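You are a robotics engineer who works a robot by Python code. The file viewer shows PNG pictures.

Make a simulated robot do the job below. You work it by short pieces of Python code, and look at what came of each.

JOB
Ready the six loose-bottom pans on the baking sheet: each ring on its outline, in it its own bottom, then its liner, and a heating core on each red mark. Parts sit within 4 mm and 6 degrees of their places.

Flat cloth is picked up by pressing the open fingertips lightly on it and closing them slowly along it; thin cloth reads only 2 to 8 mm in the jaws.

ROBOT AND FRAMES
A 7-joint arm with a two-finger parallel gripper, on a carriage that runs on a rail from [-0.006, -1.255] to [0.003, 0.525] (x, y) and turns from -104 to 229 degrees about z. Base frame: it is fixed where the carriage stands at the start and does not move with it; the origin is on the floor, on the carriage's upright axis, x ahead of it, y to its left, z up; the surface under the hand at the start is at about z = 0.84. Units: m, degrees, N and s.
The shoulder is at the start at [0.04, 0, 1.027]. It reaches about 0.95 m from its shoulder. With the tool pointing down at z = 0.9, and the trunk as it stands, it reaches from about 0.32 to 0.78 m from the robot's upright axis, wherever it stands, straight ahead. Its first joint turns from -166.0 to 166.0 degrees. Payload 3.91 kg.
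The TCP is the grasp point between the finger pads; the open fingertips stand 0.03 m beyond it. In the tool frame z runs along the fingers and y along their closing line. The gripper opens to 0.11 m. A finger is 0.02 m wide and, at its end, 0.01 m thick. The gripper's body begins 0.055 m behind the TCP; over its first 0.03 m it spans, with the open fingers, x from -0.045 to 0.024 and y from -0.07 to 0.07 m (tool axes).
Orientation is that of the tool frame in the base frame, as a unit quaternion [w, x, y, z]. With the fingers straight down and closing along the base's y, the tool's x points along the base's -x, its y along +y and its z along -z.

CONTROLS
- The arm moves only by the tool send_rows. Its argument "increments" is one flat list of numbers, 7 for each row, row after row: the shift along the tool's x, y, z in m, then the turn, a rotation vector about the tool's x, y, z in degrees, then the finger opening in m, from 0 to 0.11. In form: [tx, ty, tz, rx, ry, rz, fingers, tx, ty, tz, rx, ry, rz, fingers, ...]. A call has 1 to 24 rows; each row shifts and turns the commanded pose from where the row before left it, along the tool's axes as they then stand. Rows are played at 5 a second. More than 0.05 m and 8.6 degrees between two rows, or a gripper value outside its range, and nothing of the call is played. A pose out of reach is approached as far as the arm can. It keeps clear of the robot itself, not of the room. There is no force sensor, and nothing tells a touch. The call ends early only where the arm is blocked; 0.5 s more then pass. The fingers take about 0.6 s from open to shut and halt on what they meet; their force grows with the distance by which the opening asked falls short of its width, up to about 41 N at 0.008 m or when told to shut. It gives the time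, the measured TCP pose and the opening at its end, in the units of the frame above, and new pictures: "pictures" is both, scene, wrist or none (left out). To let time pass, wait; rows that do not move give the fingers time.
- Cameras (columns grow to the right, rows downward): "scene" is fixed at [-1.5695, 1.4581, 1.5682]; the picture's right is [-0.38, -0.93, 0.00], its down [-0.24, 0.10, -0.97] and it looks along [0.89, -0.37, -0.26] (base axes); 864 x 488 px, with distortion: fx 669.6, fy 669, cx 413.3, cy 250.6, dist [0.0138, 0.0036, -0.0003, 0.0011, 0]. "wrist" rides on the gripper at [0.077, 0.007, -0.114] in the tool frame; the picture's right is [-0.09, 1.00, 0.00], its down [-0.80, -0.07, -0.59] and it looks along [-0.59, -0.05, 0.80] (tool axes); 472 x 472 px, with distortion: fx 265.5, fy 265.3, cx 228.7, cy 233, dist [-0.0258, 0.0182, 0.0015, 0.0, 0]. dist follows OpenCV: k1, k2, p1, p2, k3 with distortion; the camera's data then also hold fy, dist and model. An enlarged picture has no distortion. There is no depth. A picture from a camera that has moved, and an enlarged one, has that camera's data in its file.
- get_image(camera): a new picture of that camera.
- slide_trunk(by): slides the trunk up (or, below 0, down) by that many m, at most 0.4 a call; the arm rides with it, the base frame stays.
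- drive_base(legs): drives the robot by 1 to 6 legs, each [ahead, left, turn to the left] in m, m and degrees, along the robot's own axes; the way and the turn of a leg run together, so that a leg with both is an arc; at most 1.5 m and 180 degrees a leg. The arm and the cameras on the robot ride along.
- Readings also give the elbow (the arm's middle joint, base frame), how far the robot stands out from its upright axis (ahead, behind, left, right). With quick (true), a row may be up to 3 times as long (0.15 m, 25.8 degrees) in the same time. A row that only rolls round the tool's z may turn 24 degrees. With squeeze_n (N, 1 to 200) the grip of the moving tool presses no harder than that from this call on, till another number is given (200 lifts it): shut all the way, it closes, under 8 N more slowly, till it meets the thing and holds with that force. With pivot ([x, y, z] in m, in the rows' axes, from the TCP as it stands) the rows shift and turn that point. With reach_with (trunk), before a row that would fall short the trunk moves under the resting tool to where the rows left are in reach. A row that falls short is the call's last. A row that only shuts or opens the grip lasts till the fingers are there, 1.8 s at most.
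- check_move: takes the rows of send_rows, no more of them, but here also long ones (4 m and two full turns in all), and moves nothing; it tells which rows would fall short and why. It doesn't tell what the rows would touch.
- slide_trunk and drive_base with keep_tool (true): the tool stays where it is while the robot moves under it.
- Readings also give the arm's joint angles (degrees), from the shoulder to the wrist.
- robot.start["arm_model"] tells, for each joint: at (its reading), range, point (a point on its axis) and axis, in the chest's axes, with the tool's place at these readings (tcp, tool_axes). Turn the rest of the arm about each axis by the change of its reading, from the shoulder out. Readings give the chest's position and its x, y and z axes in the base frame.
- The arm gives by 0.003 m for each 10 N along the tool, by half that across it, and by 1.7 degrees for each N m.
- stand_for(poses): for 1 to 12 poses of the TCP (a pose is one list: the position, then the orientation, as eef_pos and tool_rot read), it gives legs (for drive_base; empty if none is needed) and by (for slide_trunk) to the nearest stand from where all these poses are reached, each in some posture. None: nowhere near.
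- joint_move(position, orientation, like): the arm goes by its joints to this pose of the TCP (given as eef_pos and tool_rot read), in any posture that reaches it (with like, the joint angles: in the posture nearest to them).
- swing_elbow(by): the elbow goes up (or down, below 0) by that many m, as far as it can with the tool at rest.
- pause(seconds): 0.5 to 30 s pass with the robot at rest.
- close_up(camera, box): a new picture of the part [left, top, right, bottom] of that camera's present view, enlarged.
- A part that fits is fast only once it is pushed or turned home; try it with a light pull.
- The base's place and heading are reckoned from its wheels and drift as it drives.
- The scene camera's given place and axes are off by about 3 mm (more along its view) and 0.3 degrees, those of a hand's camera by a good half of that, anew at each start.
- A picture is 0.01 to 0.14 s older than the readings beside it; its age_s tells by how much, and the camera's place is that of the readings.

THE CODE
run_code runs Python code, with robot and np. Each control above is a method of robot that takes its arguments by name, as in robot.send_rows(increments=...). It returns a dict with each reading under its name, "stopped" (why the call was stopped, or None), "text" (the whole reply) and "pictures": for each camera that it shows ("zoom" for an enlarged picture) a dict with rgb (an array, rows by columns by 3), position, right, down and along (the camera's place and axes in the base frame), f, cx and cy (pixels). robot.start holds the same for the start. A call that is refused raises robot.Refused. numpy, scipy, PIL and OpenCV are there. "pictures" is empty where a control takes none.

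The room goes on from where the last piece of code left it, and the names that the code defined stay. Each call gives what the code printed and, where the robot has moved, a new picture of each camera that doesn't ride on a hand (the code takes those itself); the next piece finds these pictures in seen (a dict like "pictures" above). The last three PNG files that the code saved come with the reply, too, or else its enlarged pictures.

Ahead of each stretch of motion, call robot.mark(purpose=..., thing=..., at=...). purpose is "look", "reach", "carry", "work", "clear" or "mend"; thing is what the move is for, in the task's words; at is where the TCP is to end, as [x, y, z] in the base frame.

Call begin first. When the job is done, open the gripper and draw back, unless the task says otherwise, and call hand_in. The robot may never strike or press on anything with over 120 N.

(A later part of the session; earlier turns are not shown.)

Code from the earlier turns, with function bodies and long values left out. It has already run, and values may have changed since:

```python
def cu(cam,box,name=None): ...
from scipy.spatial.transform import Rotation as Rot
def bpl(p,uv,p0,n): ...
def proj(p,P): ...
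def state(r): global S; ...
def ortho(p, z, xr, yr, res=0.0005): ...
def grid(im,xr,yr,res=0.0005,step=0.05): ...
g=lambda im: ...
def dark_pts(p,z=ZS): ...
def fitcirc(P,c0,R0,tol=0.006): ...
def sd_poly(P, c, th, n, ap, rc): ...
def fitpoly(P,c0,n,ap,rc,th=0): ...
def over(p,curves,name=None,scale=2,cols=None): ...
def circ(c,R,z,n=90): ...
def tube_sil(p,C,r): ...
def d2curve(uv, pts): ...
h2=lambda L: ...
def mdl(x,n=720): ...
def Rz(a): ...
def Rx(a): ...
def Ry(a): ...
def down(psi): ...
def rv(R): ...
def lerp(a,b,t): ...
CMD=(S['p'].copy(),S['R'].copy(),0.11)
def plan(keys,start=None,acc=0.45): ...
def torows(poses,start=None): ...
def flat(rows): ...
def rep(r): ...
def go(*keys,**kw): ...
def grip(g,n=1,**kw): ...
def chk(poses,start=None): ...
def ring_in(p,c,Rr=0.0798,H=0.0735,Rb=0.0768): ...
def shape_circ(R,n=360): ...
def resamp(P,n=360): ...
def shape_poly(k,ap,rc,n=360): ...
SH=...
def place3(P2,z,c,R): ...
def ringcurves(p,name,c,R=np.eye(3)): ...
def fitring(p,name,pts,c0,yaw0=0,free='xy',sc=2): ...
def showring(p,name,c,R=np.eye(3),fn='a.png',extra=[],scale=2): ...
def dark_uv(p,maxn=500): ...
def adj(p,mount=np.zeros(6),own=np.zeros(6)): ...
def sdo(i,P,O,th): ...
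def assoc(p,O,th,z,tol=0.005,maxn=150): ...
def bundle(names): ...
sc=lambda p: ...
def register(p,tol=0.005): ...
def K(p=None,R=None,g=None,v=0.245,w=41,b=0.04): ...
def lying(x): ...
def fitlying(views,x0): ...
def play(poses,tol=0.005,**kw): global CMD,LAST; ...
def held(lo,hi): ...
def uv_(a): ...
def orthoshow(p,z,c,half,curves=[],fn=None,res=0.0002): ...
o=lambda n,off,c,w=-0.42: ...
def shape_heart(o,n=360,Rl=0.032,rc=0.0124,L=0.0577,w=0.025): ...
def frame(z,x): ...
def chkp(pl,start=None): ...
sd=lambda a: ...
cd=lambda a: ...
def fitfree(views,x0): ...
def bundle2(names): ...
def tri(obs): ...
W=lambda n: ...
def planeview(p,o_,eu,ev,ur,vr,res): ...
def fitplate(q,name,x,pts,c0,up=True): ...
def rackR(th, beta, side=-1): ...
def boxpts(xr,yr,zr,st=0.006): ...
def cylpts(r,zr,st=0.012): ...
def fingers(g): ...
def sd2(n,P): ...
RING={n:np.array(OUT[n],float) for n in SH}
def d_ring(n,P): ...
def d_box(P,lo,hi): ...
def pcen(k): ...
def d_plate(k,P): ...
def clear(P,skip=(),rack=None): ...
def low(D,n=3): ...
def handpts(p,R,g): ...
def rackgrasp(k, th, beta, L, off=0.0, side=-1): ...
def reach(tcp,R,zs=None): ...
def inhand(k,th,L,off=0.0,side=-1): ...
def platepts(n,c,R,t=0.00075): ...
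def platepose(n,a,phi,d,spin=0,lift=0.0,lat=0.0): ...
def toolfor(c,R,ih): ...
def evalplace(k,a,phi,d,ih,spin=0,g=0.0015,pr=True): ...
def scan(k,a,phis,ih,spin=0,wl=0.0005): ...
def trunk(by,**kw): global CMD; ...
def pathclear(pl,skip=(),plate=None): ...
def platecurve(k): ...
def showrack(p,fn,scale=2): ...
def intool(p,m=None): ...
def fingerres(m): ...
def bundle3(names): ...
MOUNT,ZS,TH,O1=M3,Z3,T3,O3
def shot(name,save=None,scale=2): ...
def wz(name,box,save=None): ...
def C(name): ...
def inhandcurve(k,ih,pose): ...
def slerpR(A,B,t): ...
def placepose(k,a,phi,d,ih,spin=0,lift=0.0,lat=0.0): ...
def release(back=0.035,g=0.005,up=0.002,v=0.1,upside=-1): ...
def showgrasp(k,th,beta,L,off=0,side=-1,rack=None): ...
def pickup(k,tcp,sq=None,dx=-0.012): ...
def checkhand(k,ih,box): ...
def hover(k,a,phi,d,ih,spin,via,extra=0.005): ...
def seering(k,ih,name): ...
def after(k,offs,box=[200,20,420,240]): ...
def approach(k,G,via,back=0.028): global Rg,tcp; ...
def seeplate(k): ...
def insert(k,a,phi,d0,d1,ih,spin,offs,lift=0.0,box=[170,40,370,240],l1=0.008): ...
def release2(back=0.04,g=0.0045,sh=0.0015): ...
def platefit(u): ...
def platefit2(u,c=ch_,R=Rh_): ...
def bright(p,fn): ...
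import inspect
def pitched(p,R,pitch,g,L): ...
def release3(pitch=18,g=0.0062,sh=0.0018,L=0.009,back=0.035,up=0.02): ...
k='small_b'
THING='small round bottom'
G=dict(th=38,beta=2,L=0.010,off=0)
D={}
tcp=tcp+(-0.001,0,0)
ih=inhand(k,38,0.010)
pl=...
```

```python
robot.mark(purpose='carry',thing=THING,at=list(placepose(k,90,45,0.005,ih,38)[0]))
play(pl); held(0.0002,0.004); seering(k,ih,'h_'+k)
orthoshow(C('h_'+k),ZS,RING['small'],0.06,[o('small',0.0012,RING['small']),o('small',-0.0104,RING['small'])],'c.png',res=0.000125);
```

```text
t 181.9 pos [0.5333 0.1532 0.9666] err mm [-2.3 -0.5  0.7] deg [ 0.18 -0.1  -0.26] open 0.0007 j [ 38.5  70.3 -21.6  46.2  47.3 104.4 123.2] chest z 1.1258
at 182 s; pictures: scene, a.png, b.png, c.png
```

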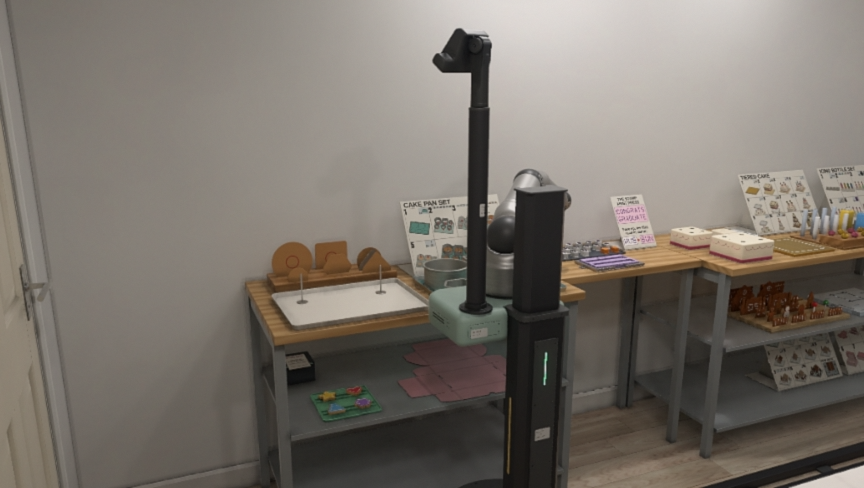

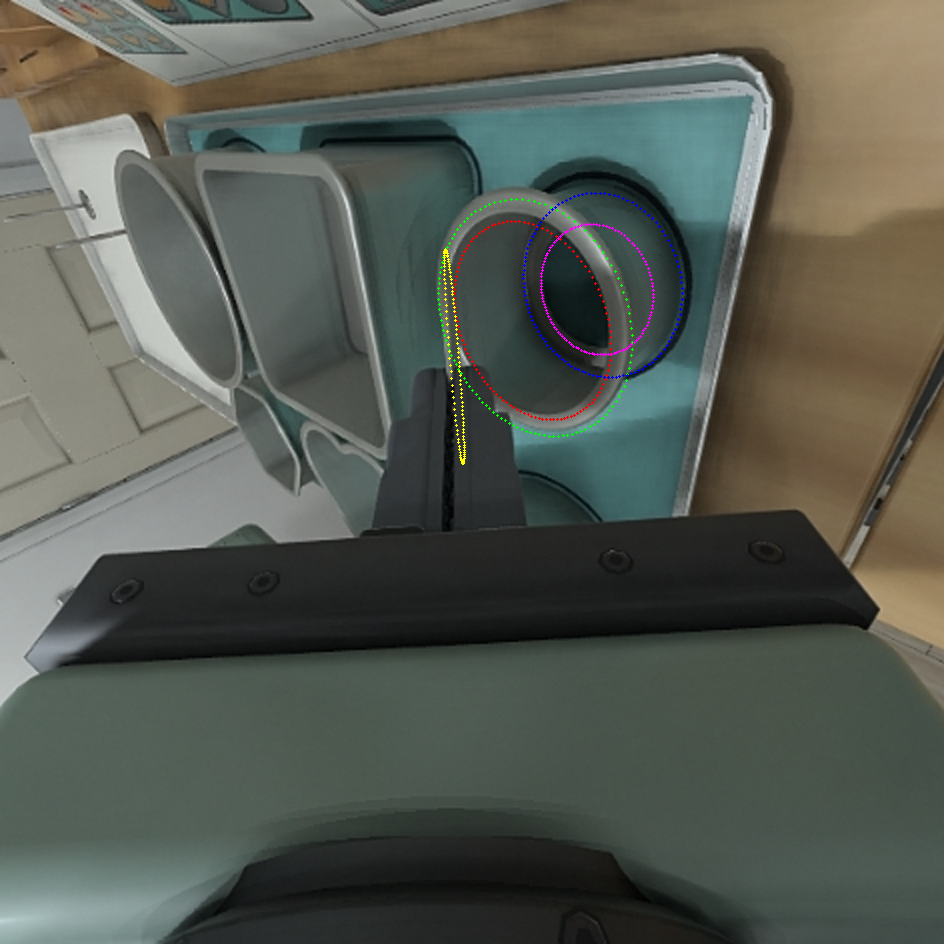

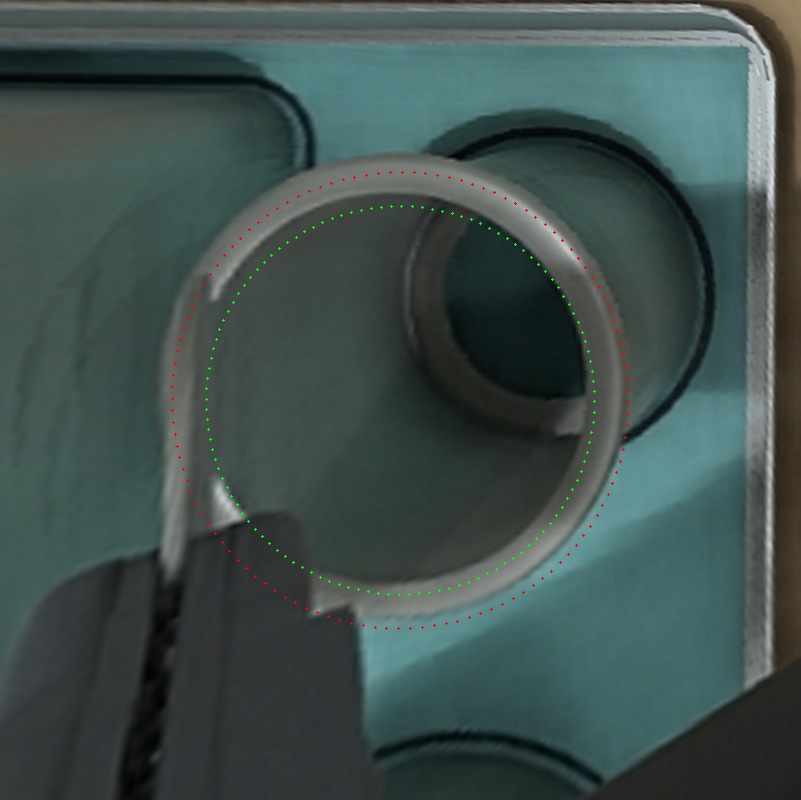

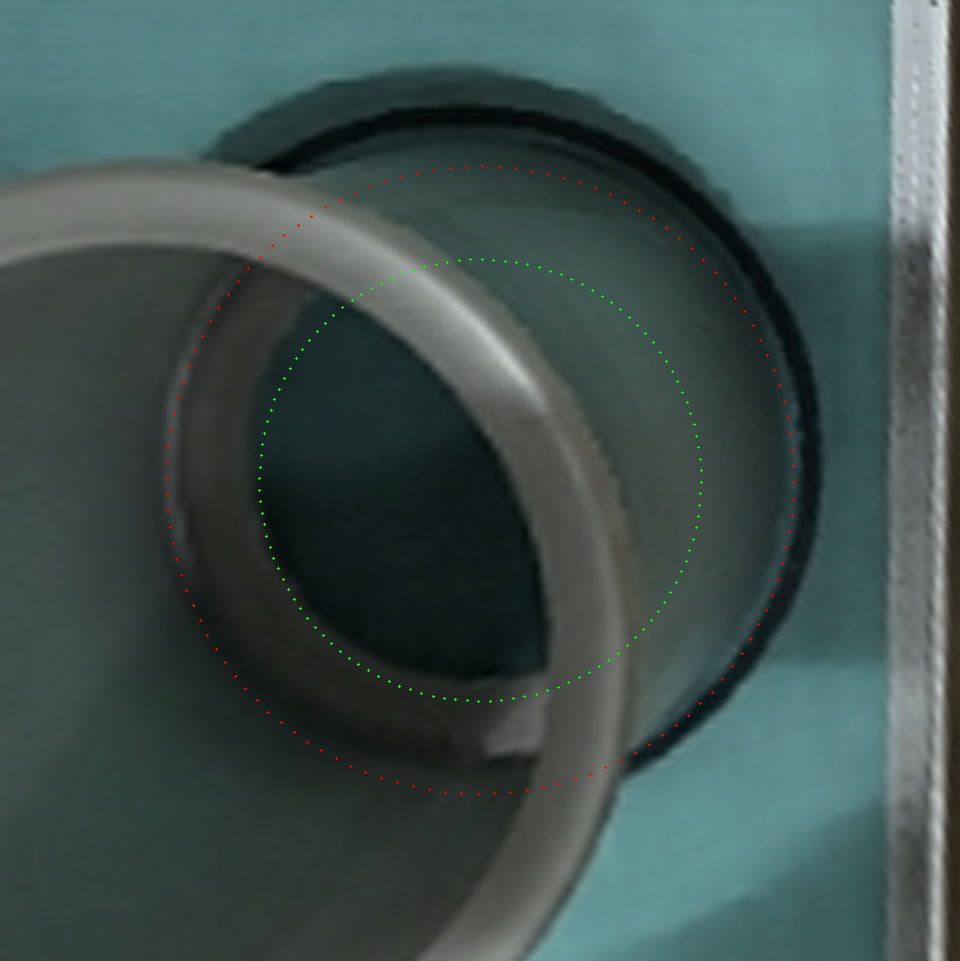

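```python
offs=np.array([0.0029,0.001,0])
insert(k,90,45,0.0005,0.0045,ih,38,offs,lift=0.0005)
orthoshow(C('p_'+k),ZS,RING['small'],0.06,[o('small',0.0012,RING['small']+offs[:2]),o('small',-0.0104,RING['small']+offs[:2])],'c.png',res=0.000125)
wz('z1',[195,115,275,195]); p=C('z1'); cen=np.r_[RING['small']+offs[:2],ZS]; c=CMD[0]+CMD[1]@ih[0]; Rp=CMD[1]@ih[1]
over(p,[place3(SH['small'](-0.0104),0.0012,cen,np.eye(3)),place3(SH['small'](0),0.0012,cen,np.eye(3)),place3(SH['small'](-0.0013),-0.0009,c,Rp)],'b.png',2);
```

```text
6 rows: every row is in reach
t 183.4 pos [0.5365 0.1572 0.9114] err mm [-2. -0.  1.] deg [ 0.13 -0.04 -0.11] open 0.0007 j [ 38.6  75.5 -20.7  44.3  47.7 101.  122.1] chest z 1.1259
at 183 s; pictures: scene, a.png, c.png, b.png
```

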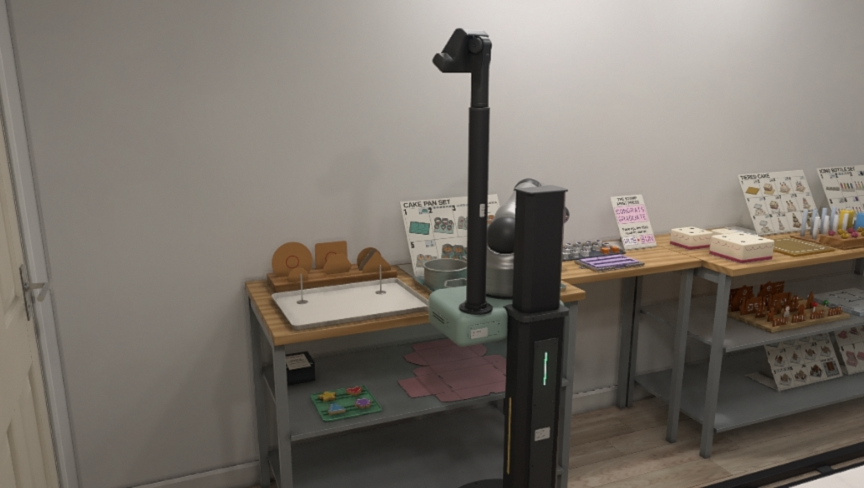

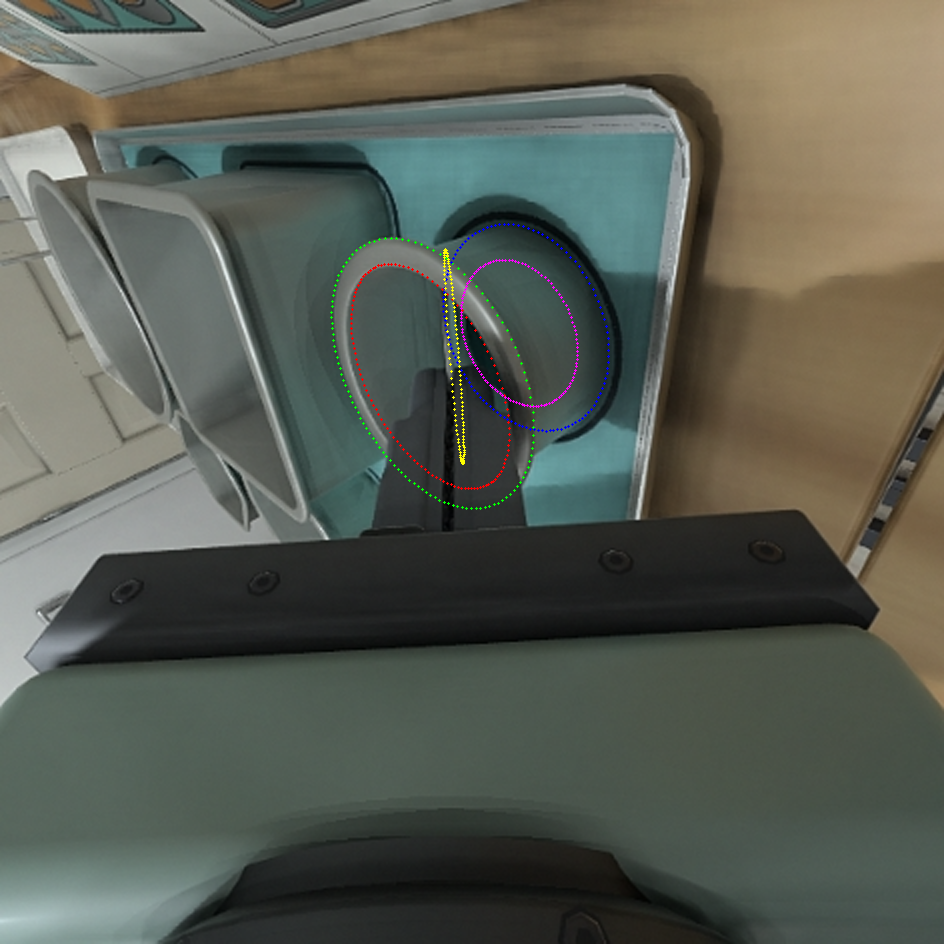

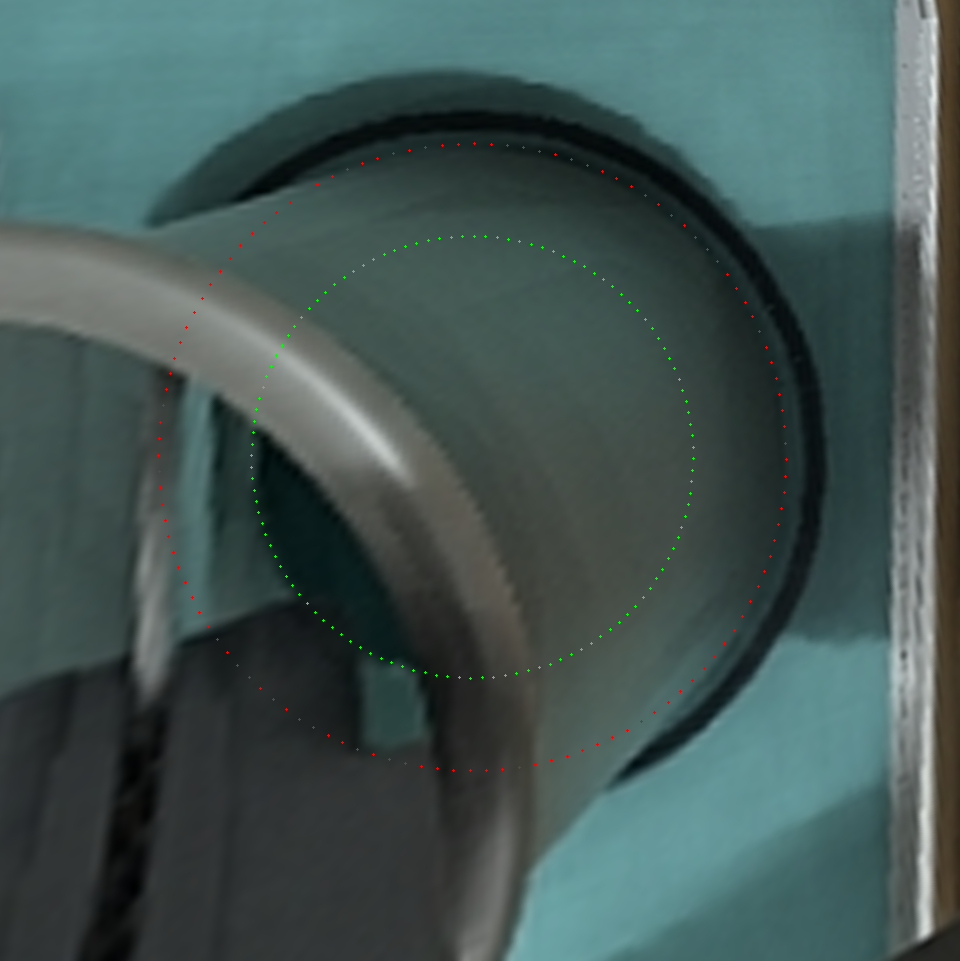

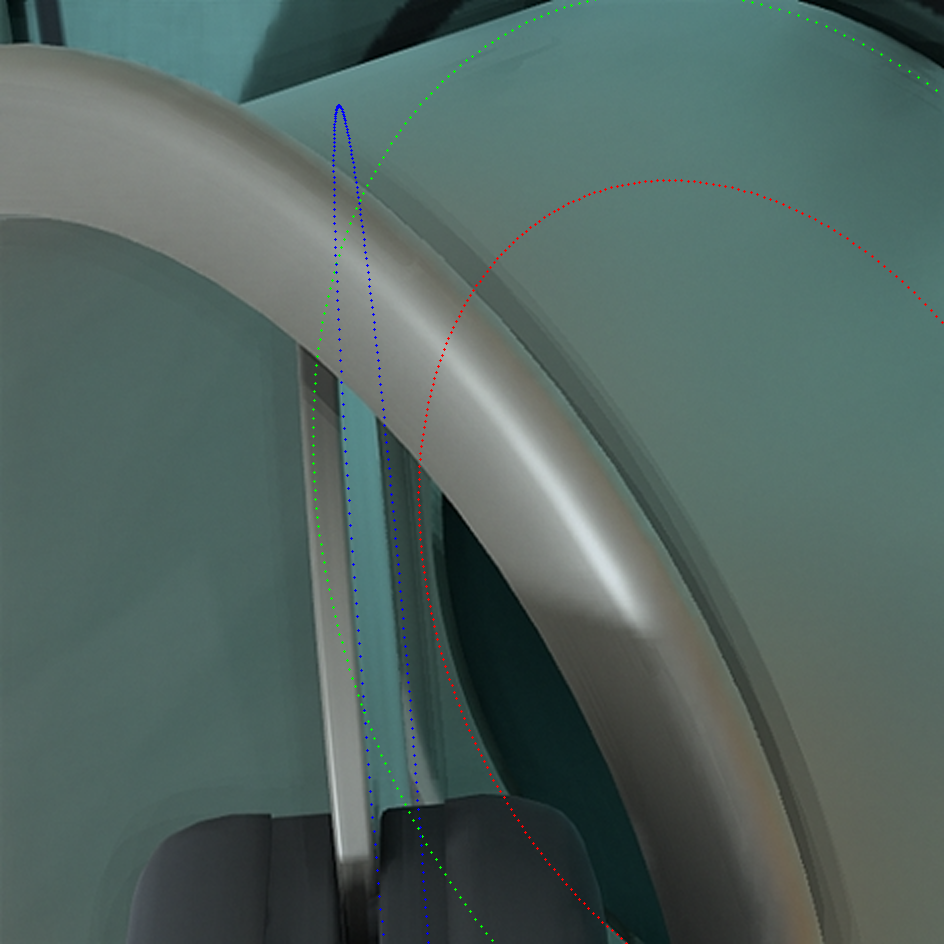

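```python
release3(pitch=14,g=0.0055,sh=0.0015,L=0.009,back=0.035,up=0.025)
after(k,offs,box=[190,60,370,240])
orthoshow(C('r_'+k),ZS+0.003,RING['small'],0.06,[o('small',-0.0013,RING['small']+offs[:2])],'c.png',res=0.000125);
```

```text
t 184.3 pos [0.537  0.1578 0.9115] err mm [-1.5 -0.5 -0. ] deg [ 0.18 -0.04 -0.11] open 0.0053 j [ 38.5  75.1 -20.7  45.1  47.7 100.8 121.8] chest z 1.1258 
t 186.0 pos [0.5358 0.1446 0.9693] err mm [-2.6 -0.1  0.2] deg [-0.04  0.01 -0.07] open 0.0052 j [ 32.4  64.1 -27.8  55.2  43.8  92.6 120.4] chest z 1.1248
at 186 s; pictures: scene, a.png, b.png, c.png
```

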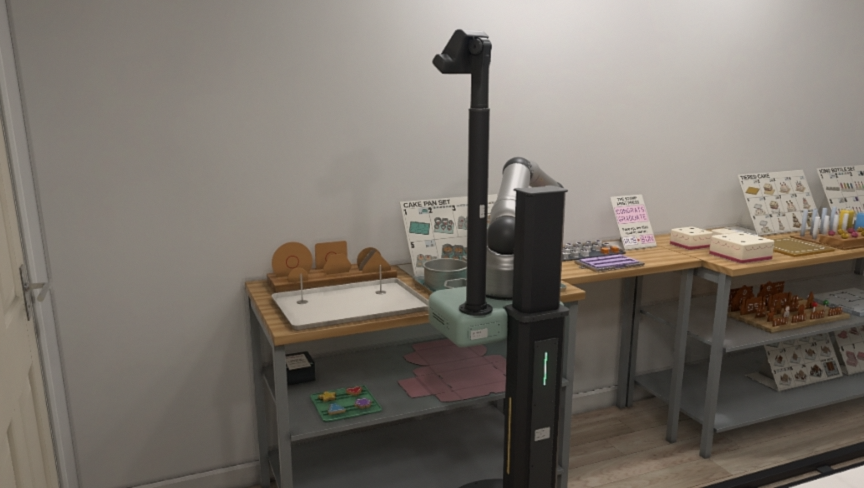

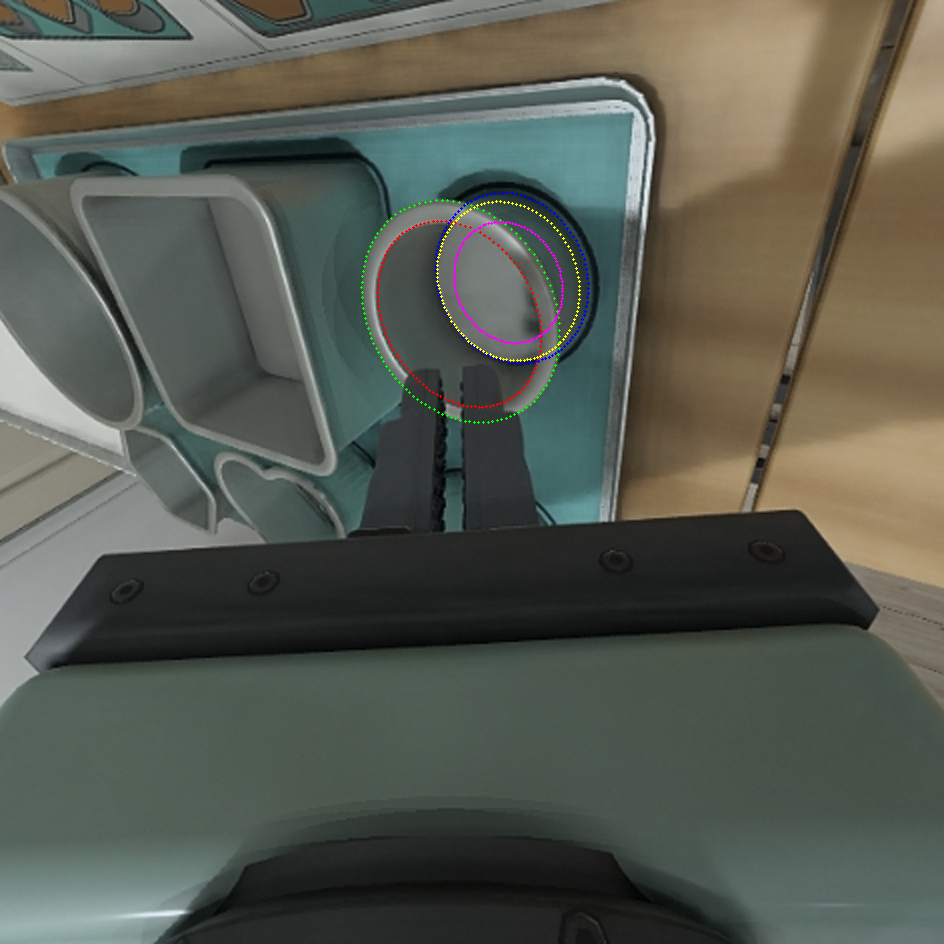

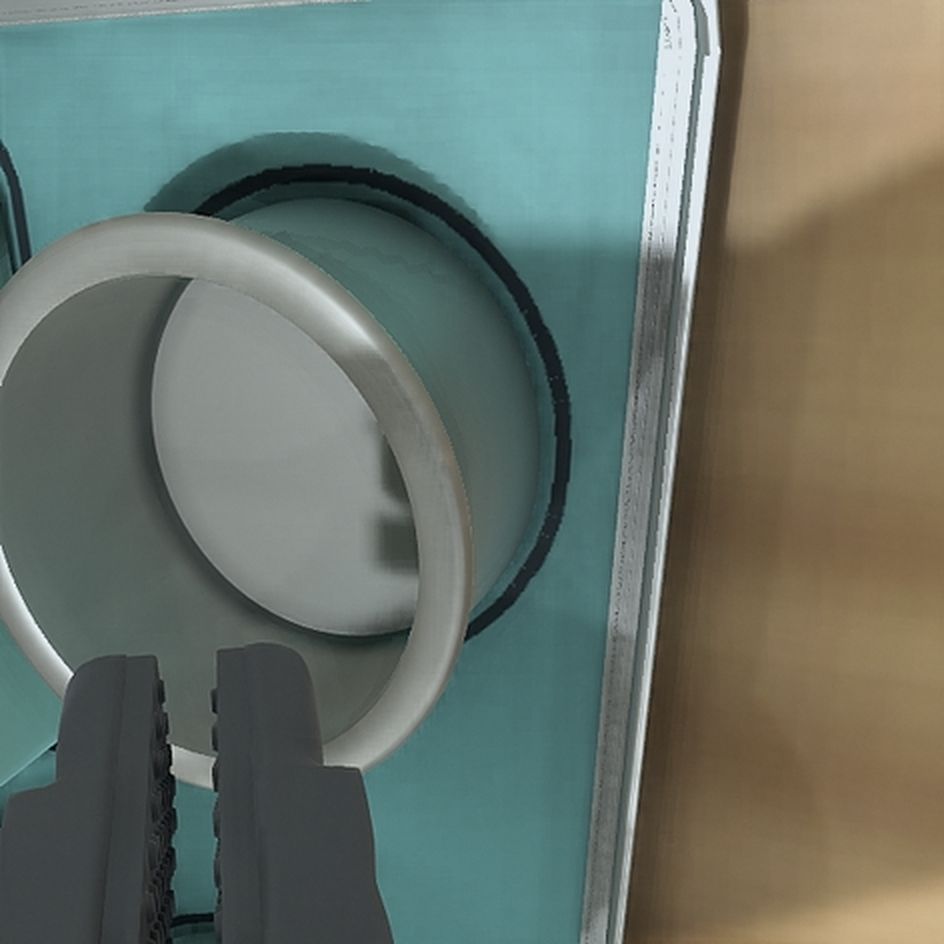

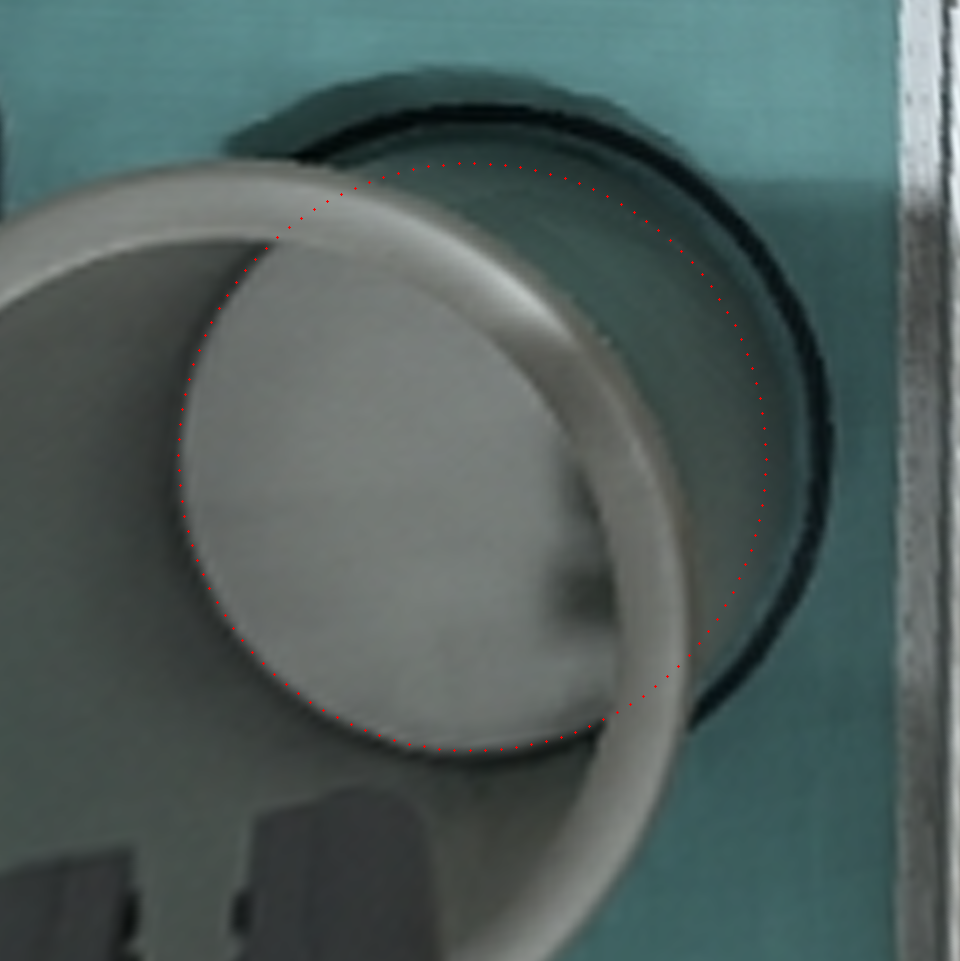

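```python
k='heart_b'; THING='heart bottom'
ih=inhand(k,0,0.012)
for phi in (34,35,36,37,38,40):
    for d in (0.002,0.003,0.004,0.005): evalplace(k,0,phi,d,ih,0)
def quat(R): q=Rot.from_matrix(R).as_quat(); return [q[3],q[0],q[1],q[2]]
P=[placepose(k,0,37,0.0035,ih,0,lift=l) for l in (0,0.06,0.1)]; P.append(pitched(*P[0],14,0.0055,0.009))
r=robot.stand_for(poses=[[*map(float,p),*map(float,quat(R))] for p,R in P]); print(r['text'])
print(P[0]); print(robot.start['arm_model']); print(LAST['text'])
```

```text
heart_b a 0 phi 34 d 2.0: wall 1.1 onlip 2.1 | ring_heart 0.9 table 21.5 ring_hex 76.2 | wrist [0.141 0.36  1.024] 0.217
heart_b a 0 phi 34 d 3.0: wall 0.8 onlip 3.1 | ring_heart 1.3 table 21.5 ring_hex 76.0 | wrist [0.142 0.36  1.024] 0.218
heart_b a 0 phi 34 d 4.0: wall 0.4 onlip 4.1 | ring_heart 1.8 table 21.5 ring_hex 75.9 | wrist [0.143 0.36  1.024] 0.218
heart_b a 0 phi 34 d 5.0: wall -0.1 onlip 5.1 | ring_heart 2.3 table 21.5 ring_hex 75.7 | wrist [0.144 0.36  1.024] 0.219
heart_b a 0 phi 35 d 2.0: wall 1.1 onlip 1.8 | ring_heart 2.2 table 22.9 ring_hex 76.2 | wrist [0.144 0.36  1.029] 0.216
heart_b a 0 phi 35 d 3.0: wall 0.8 onlip 2.8 | ring_heart 2.7 table 22.9 ring_hex 76.0 | wrist [0.145 0.36  1.029] 0.217
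heart_b a 0 phi 35 d 4.0: wall 0.4 onlip 3.8 | ring_heart 3.2 table 22.9 ring_hex 75.9 | wrist [0.146 0.36  1.029] 0.217
heart_b a 0 phi 35 d 5.0: wall -0.0 onlip 4.8 | ring_heart 3.6 table 22.9 ring_hex 75.7 | wrist [0.147 0.36  1.029] 0.218
heart_b a 0 phi 36 d 2.0: wall 1.1 onlip 1.4 | ring_heart 3.4 table 24.2 ring_hex 76.2 | wrist [0.147 0.36  1.033] 0.216
heart_b a 0 phi 36 d 3.0: wall 0.8 onlip 2.4 | ring_heart 3.9 table 24.2 ring_hex 76.1 | wrist [0.148 0.36  1.033] 0.216
heart_b a 0 phi 36 d 4.0: wall 0.4 onlip 3.4 | ring_heart 4.5 table 24.2 ring_hex 75.9 | wrist [0.149 0.36  1.033] 0.217
heart_b a 0 phi 36 d 5.0: wall 0.1 onlip 4.4 | ring_heart 5.0 table 24.2 ring_hex 75.8 | wrist [0.15  0.36  1.033] 0.217
heart_b a 0 phi 37 d 2.0: wall 1.1 onlip 1.1 | ring_heart 4.8 table 25.6 ring_hex 76.3 | wrist [0.15  0.36  1.038] 0.215
heart_b a 0 phi 37 d 3.0: wall 0.8 onlip 2.1 | ring_heart 5.3 table 25.6 ring_hex 76.1 | wrist [0.151 0.36  1.038] 0.216
heart_b a 0 phi 37 d 4.0: wall 0.5 onlip 3.1 | ring_heart 5.8 table 25.6 ring_hex 76.0 | wrist [0.152 0.36  1.038] 0.216
heart_b a 0 phi 37 d 5.0: wall 0.1 onlip 4.1 | ring_heart 6.2 table 25.6 ring_hex 75.8 | wrist [0.153 0.36  1.038] 0.217
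heart_b a 0 phi 38 d 2.0: wall 1.1 onlip 0.8 | ring_heart 6.0 table 26.9 ring_hex 76.3 | wrist [0.153 0.36  1.042] 0.215
heart_b a 0 phi 38 d 3.0: wall 0.8 onlip 1.8 | ring_heart 6.5 table 26.9 ring_hex 76.1 | wrist [0.154 0.36  1.042] 0.216
heart_b a 0 phi 38 d 4.0: wall 0.5 onlip 2.8 | ring_heart 7.1 table 26.9 ring_hex 76.0 | wrist [0.155 0.36  1.042] 0.216
heart_b a 0 phi 38 d 5.0: wall 0.1 onlip 3.8 | ring_heart 7.6 table 26.9 ring_hex 75.8 | wrist [0.156 0.36  1.042] 0.217
heart_b a 0 phi 40 d 2.0: wall 1.1 onlip 0.1 | ring_heart 8.4 table 29.5 ring_hex 76.4 | wrist [0.16  0.36  1.051] 0.215
heart_b a 0 phi 40 d 3.0: wall 0.9 onlip 1.1 | ring_heart 9.0 table 29.5 ring_hex 76.2 | wrist [0.161 0.36  1.051] 0.216
heart_b a 0 phi 40 d 4.0: wall 0.6 onlip 2.1 | ring_heart 9.5 table 29.5 ring_hex 76.1 | wrist [0.162 0.36  1.051] 0.216
heart_b a 0 phi 40 d 5.0: wall 0.2 onlip 3.1 | ring_heart 10.0 table 29.5 ring_hex 75.9 | wrist [0.163 0.36  1.051] 0.217
legs: [[0.0, 0.0, -15.0]]
by: -0.3
(array([0.3153, 0.3586, 0.9146]), array([[-0.007 , -0.6018,  0.7986],
       [-1.    ,  0.0042, -0.0056],
       [ 0.    , -0.7986, -0.6018]]))
{'at': [-13.14, 6.99, -8.33, 108.06, 1.1, 65.02, 4.41], 'range': [[-164.0, 164.0], [-84.0, 118.0], [-147.0, 147.0], [2.0, 147.0], [-164.0, 164.0], [-115.0, 115.0], [-172.0, 172.0]], 'point': [[0.04, 0.0, -0.16], [0.04, 0.0, 0.0], [0.0535, 0.0032, 0.1132], [0.1224, 0.0136, 0.3726], [0.2424, 0.0236, 0.3582], [0.4636, 0.0406, 0.2549], [0.4637, 0.0406, 0.1849]], 'axis': [[0.0, 0.0, -1.0], [-0.2273, 0.9738, 0.0], [0.1185, 0.0277, 0.9926], [-0.0849, 0.9962, -0.0176], [0.9038, 0.0696, -0.4223], [-0.0768, 0.997, -0.0002], [0.0, -0.0002, -1.0]], 'slides': [False, False, False, False, False, False, False], 'tcp': [0.4637, 0.0406, 0.0499], 'tool_axes': [[-1.0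, 0.0001, 0.0], [0.0001, 1.0, -0.0002], [0.0, -0.0002, -1.0]]}
time: 186.0
eef_pos: [0.5358, 0.1446, 0.9693]
tool_rot: [-0.267, 0.964, -0.004, 0.001]
opening: 0.0052
joint angles: [32.4, 64.1, -27.8, 55.2, 43.8, 92.6, 120.4]
elbow: [0.3355, 0.3198, 1.2601]
joints allow a turn about the tool's z of: [60.0, -330.0]
trunk travel left (down, up): [-0.572, 0.018]
robot x, y, heading: [0.0003, 0.5227, 0.2]
stands out: [0.636, 0.209, 0.277, 1.989]
chest position: [0.0027, 0.524, 1.1248]
chest axes: [[1.0, 0.0015, 0.0], [-0.0015, 1.0, 0.0], [0.0, 0.0, 1.0]]
at 186 s; pictures: scene
```

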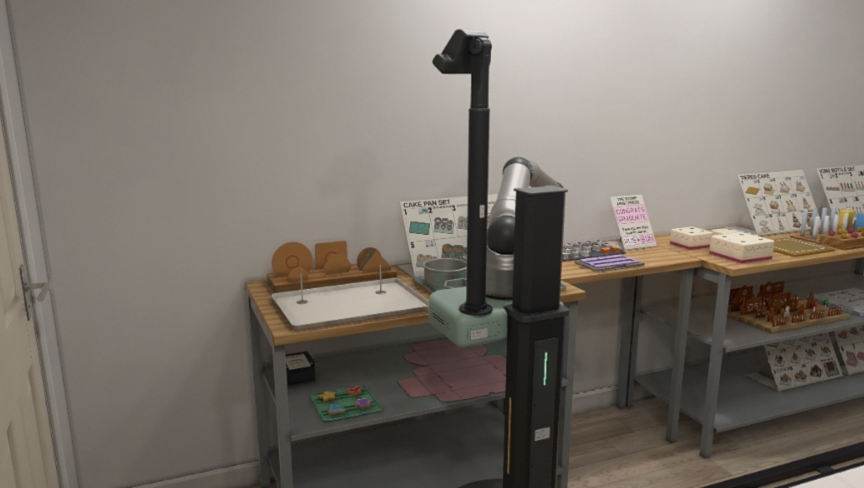

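```python
G=dict(th=0,beta=0,L=0.012,off=0)
pl=approach(k,G,[((0.53,0.17,1.04),0.05,0.04),((0.52,0.50,1.08),0.55,0.1),((0.60,0.66,1.06),0.9,0.05)])
D={}
for q in pl:
    for n,v in clear(handpts(*q)).items(): D[n]=min(D.get(n,9),v)
print(low(D,6)); assert min(D.values())>0.012
robot.mark(purpose='reach',thing=THING,at=list(tcp))
play(pl); seeplate(k)
```

```text
heart_b 17.4 heart_l 25.3 med_l 25.9 ring_small 56.6 wall 79.2 | grasp med_l 20.5 heart_l 21.5 rack 64.1 max reach 0.699
19 rows: every row is in reach
heart_b 17.4 heart_l 25.3 med_l 25.9 ring_small 56.6 wall 79.2 card 85.3
t 189.8 pos [0.7138 0.6972 0.9926] err mm [-1.   1.   0.5] deg [ 0.24  0.08 -0.  ] open 0.0156 j [-20.7  59.3 -14.6  52.5  13.6  69.5  98.3] chest z 1.1271
at 190 s; pictures: scene, a.png, b.png
```

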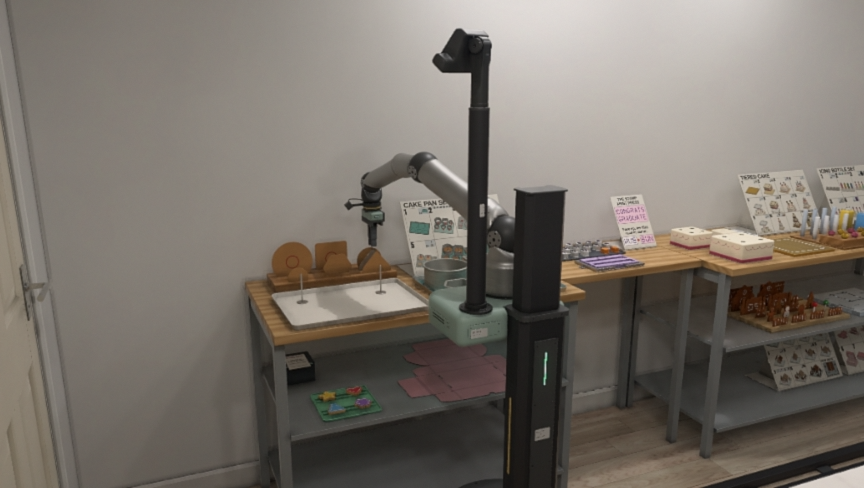

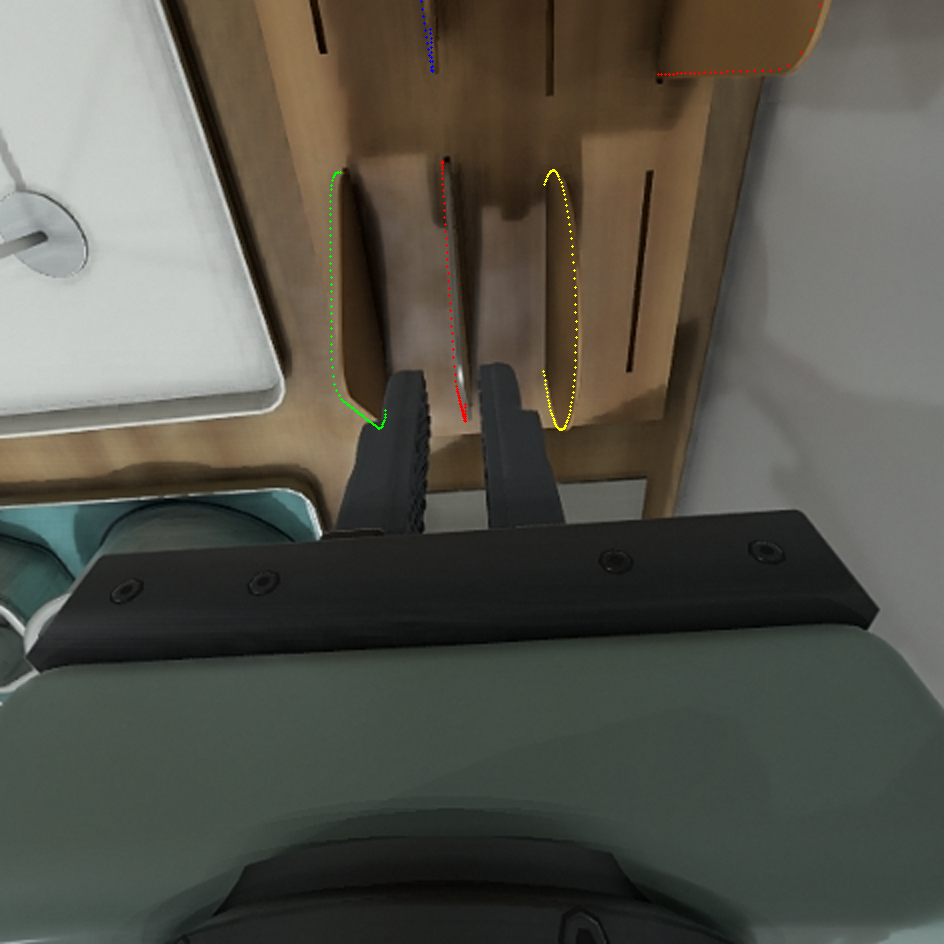

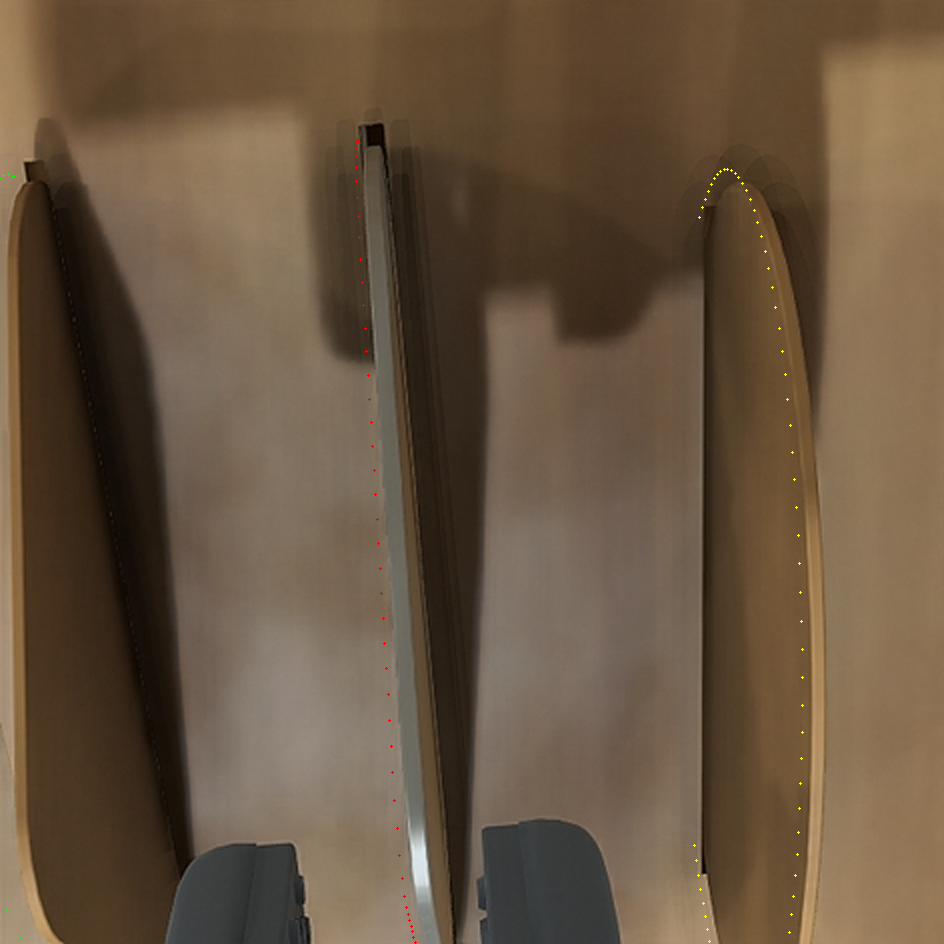

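```python
tcp=tcp+(0.0017,-0.0008,0)
pickup(k,tcp,dx=-0.006)
ih=inhand(k,0,0.012); checkhand(k,ih,[325,205,415,285])
```

```text
t 190.8 pos [0.7153 0.6955 0.9633] err mm [-1.2  0.1 -0.8] deg [ 0.24  0.08 -0.  ] open 0.0156 j [-20.5  61.3 -14.4  53.1  13.9  66.9  98. ] chest z 1.1271 
t 191.6 pos [0.7151 0.6953 0.9635] err mm [-1.4 -0.1 -0.6] deg [ 0.24  0.08 -0.  ] open 0.0007 j [-20.5  61.2 -14.4  53.2  13.9  66.9  98. ] chest z 1.1271 
t 193.3 pos [0.7101 0.6944 1.0292] err mm [-0.4 -1.   0.1] deg [ 0.24  0.08 -0.  ] open 0.0007 j [-20.8  56.2 -15.   52.6  13.2  72.4  98.4] chest z 1.1271
at 193 s; pictures: scene, a.png, b.png
```

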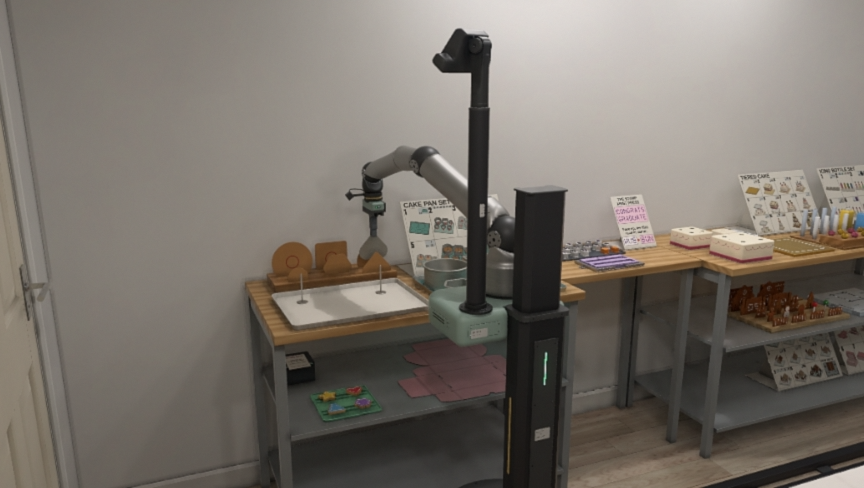

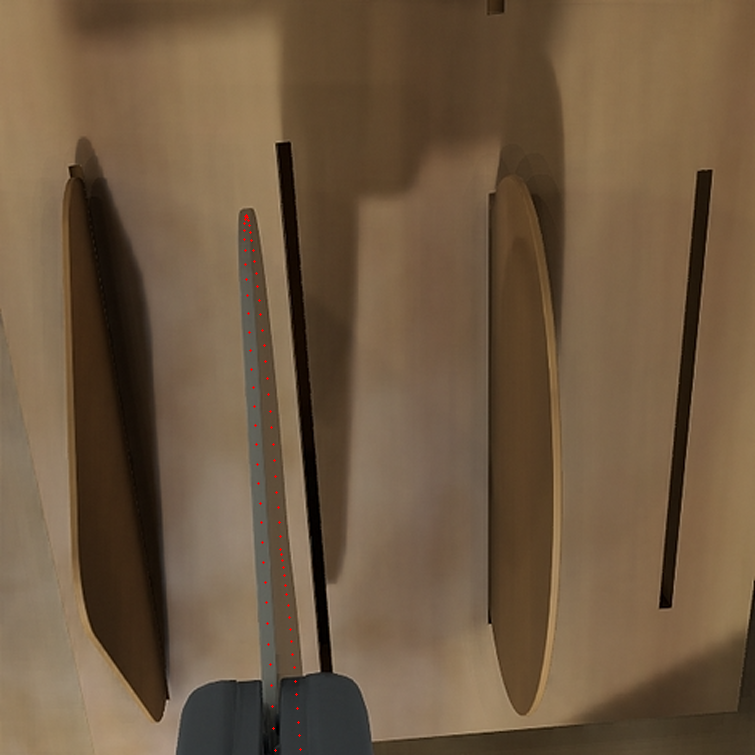

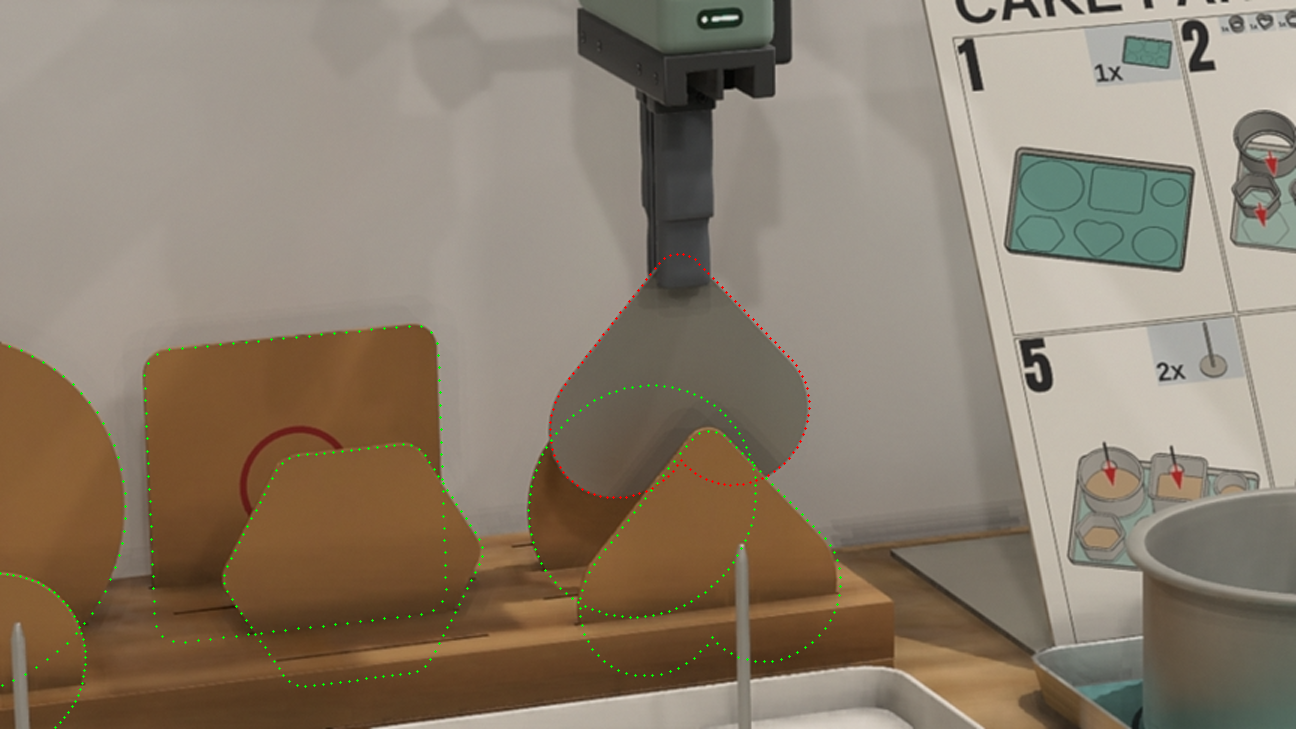

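```python
ih=(ih[0]+(0.0005,0,0),ih[1])
PHI=35.5
hp,hR=placepose(k,0,PHI,0.002,ih,0,lift=0.056); fp,_=placepose(k,0,PHI,0.004,ih,0)
def heartcarry(dy,top=0.045):
    s=np.array([0,dy,0]); Rm=Ry(-12)@down(0)
    return plan([K(CMD[0]+(-0.035,0.0,0.05),slerpR(CMD[1],Rm,0.12),b=0.03),K((0.50,0.76+0.3*(dy-0.47),1.10),Rm,b=0.08),K(hp+s+(0,0,top),hR)])
for dy in (0.40,0.44,0.47,0.50,0.54,0.58):
    pl=heartcarry(dy); s=np.array([0,dy,0]); p2,R2=pitched(fp+s,hR,14,0.0055,0.009)
    print(dy,pathclear(pl,plate=('heart',ih))); 
    idx=sorted(set(np.linspace(0,len(pl)-1,19).round().astype(int)))
    print('   ',chk([pl[i] for i in idx]+[(hp+s,hR,0),(fp+s,hR,0),(p2,R2,0),(p2-0.035*R2[:,2]+(0,0,0.025),R2,0)]))
```

```text
0.4 heart_l 11.7 core1 29.7 med_l 48.7 hex_l 50.3 rack 54.0
    would fall short: row 18, 19, 20, 21, 22, 23 (row 18: joint 4 at its end (1 is at the shoulder); short by 0.02 m and 9.0 degrees; the last pose is in reach with the trunk moved by -0.15 m; with reach_with the robot looks for a place from which the rows are in reach)
0.44 heart_l 11.8 core1 31.1 med_l 48.7 hex_l 50.3 rack 54.0
    every row is in reach
0.47 heart_l 11.8 core1 33.6 med_l 48.7 hex_l 50.3 rack 54.0
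    every row is in reach
0.5 heart_l 11.8 core1 37.2 med_l 48.7 hex_l 50.3 rack 54.0
    every row is in reach
0.54 heart_l 11.8 core1 43.1 med_l 48.7 hex_l 50.3 rack 54.0
    every row is in reach
0.58 heart_l 11.9 med_l 48.7 core1 48.7 hex_l 50.3 rack 54.0
    every row is in reach
at 193 s; pictures: scene
```

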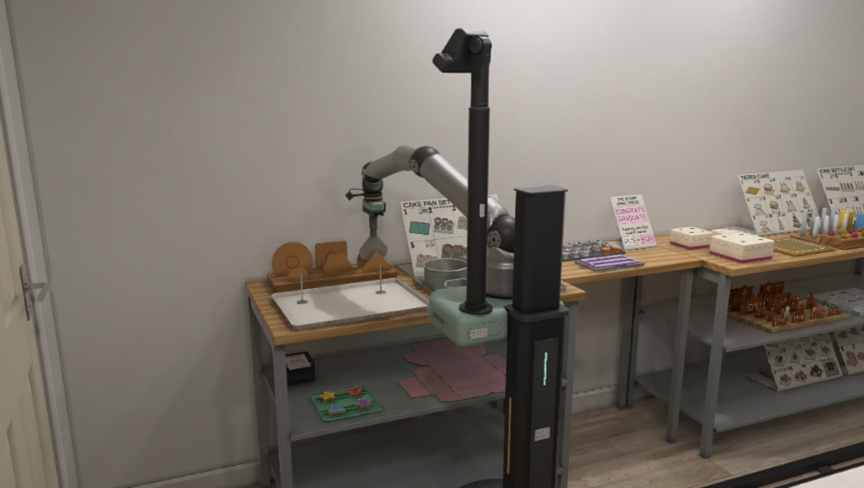

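```python
DY=0.48
def heartcarry(dy,top=0.04):
    s=np.array([0,dy,0]); Rm=Ry(-12)@down(0)
    return plan([K(CMD[0]+(-0.012,0.0,0.062),slerpR(CMD[1],Rm,0.06),b=0.03),K((0.50,0.77,1.115),Rm,b=0.08),K(hp+s+(0,0,top),hR)])
pl=heartcarry(DY); print(pathclear(pl,plate=('heart',ih))); assert 'every row' in chkp(pl)
sweep=[(pl[-1][0]-(0,y,0),hR,0.0) for y in np.linspace(0,DY,25)]; print(pathclear(sweep,plate=('heart',ih)))
def drive(dy):
    global CMD
    b0=np.array(S['base']); r=robot.drive_base(legs=[[0,dy,0]]); state(r); b1=np.array(S['base']); Rr=Rz(b1[2]-b0[2])
    CMD=(Rr@(CMD[0]-np.r_[b0[:2],0])+np.r_[b1[:2],0],Rr@CMD[1],CMD[2]); rep(r); print(b0,b1,r['stopped'])
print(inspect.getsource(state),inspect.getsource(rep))
robot.mark(purpose='carry',thing=THING,at=list(fp))
play(pl); held(0.0002,0.004)
cu('scene',[290,150,520,330],'a.png')
```

```text
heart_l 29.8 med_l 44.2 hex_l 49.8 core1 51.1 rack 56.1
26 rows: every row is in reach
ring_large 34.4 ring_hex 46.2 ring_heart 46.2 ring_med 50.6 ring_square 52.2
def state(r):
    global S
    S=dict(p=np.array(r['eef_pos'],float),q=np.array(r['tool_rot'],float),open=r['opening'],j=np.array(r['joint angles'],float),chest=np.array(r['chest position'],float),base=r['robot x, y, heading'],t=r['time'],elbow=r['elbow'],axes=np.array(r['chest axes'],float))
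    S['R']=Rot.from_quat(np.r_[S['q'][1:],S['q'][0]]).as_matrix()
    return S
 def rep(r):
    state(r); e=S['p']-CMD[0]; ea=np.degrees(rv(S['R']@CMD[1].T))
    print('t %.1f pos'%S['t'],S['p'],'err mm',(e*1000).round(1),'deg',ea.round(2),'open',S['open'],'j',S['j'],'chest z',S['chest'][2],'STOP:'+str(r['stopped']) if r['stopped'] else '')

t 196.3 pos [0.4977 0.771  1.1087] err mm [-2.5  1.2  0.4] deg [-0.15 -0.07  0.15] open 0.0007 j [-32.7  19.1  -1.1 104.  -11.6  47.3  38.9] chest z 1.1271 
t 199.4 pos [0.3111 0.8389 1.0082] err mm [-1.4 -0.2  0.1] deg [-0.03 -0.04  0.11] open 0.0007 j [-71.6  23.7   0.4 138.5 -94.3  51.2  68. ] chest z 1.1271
at 199 s; pictures: scene, a.png
```

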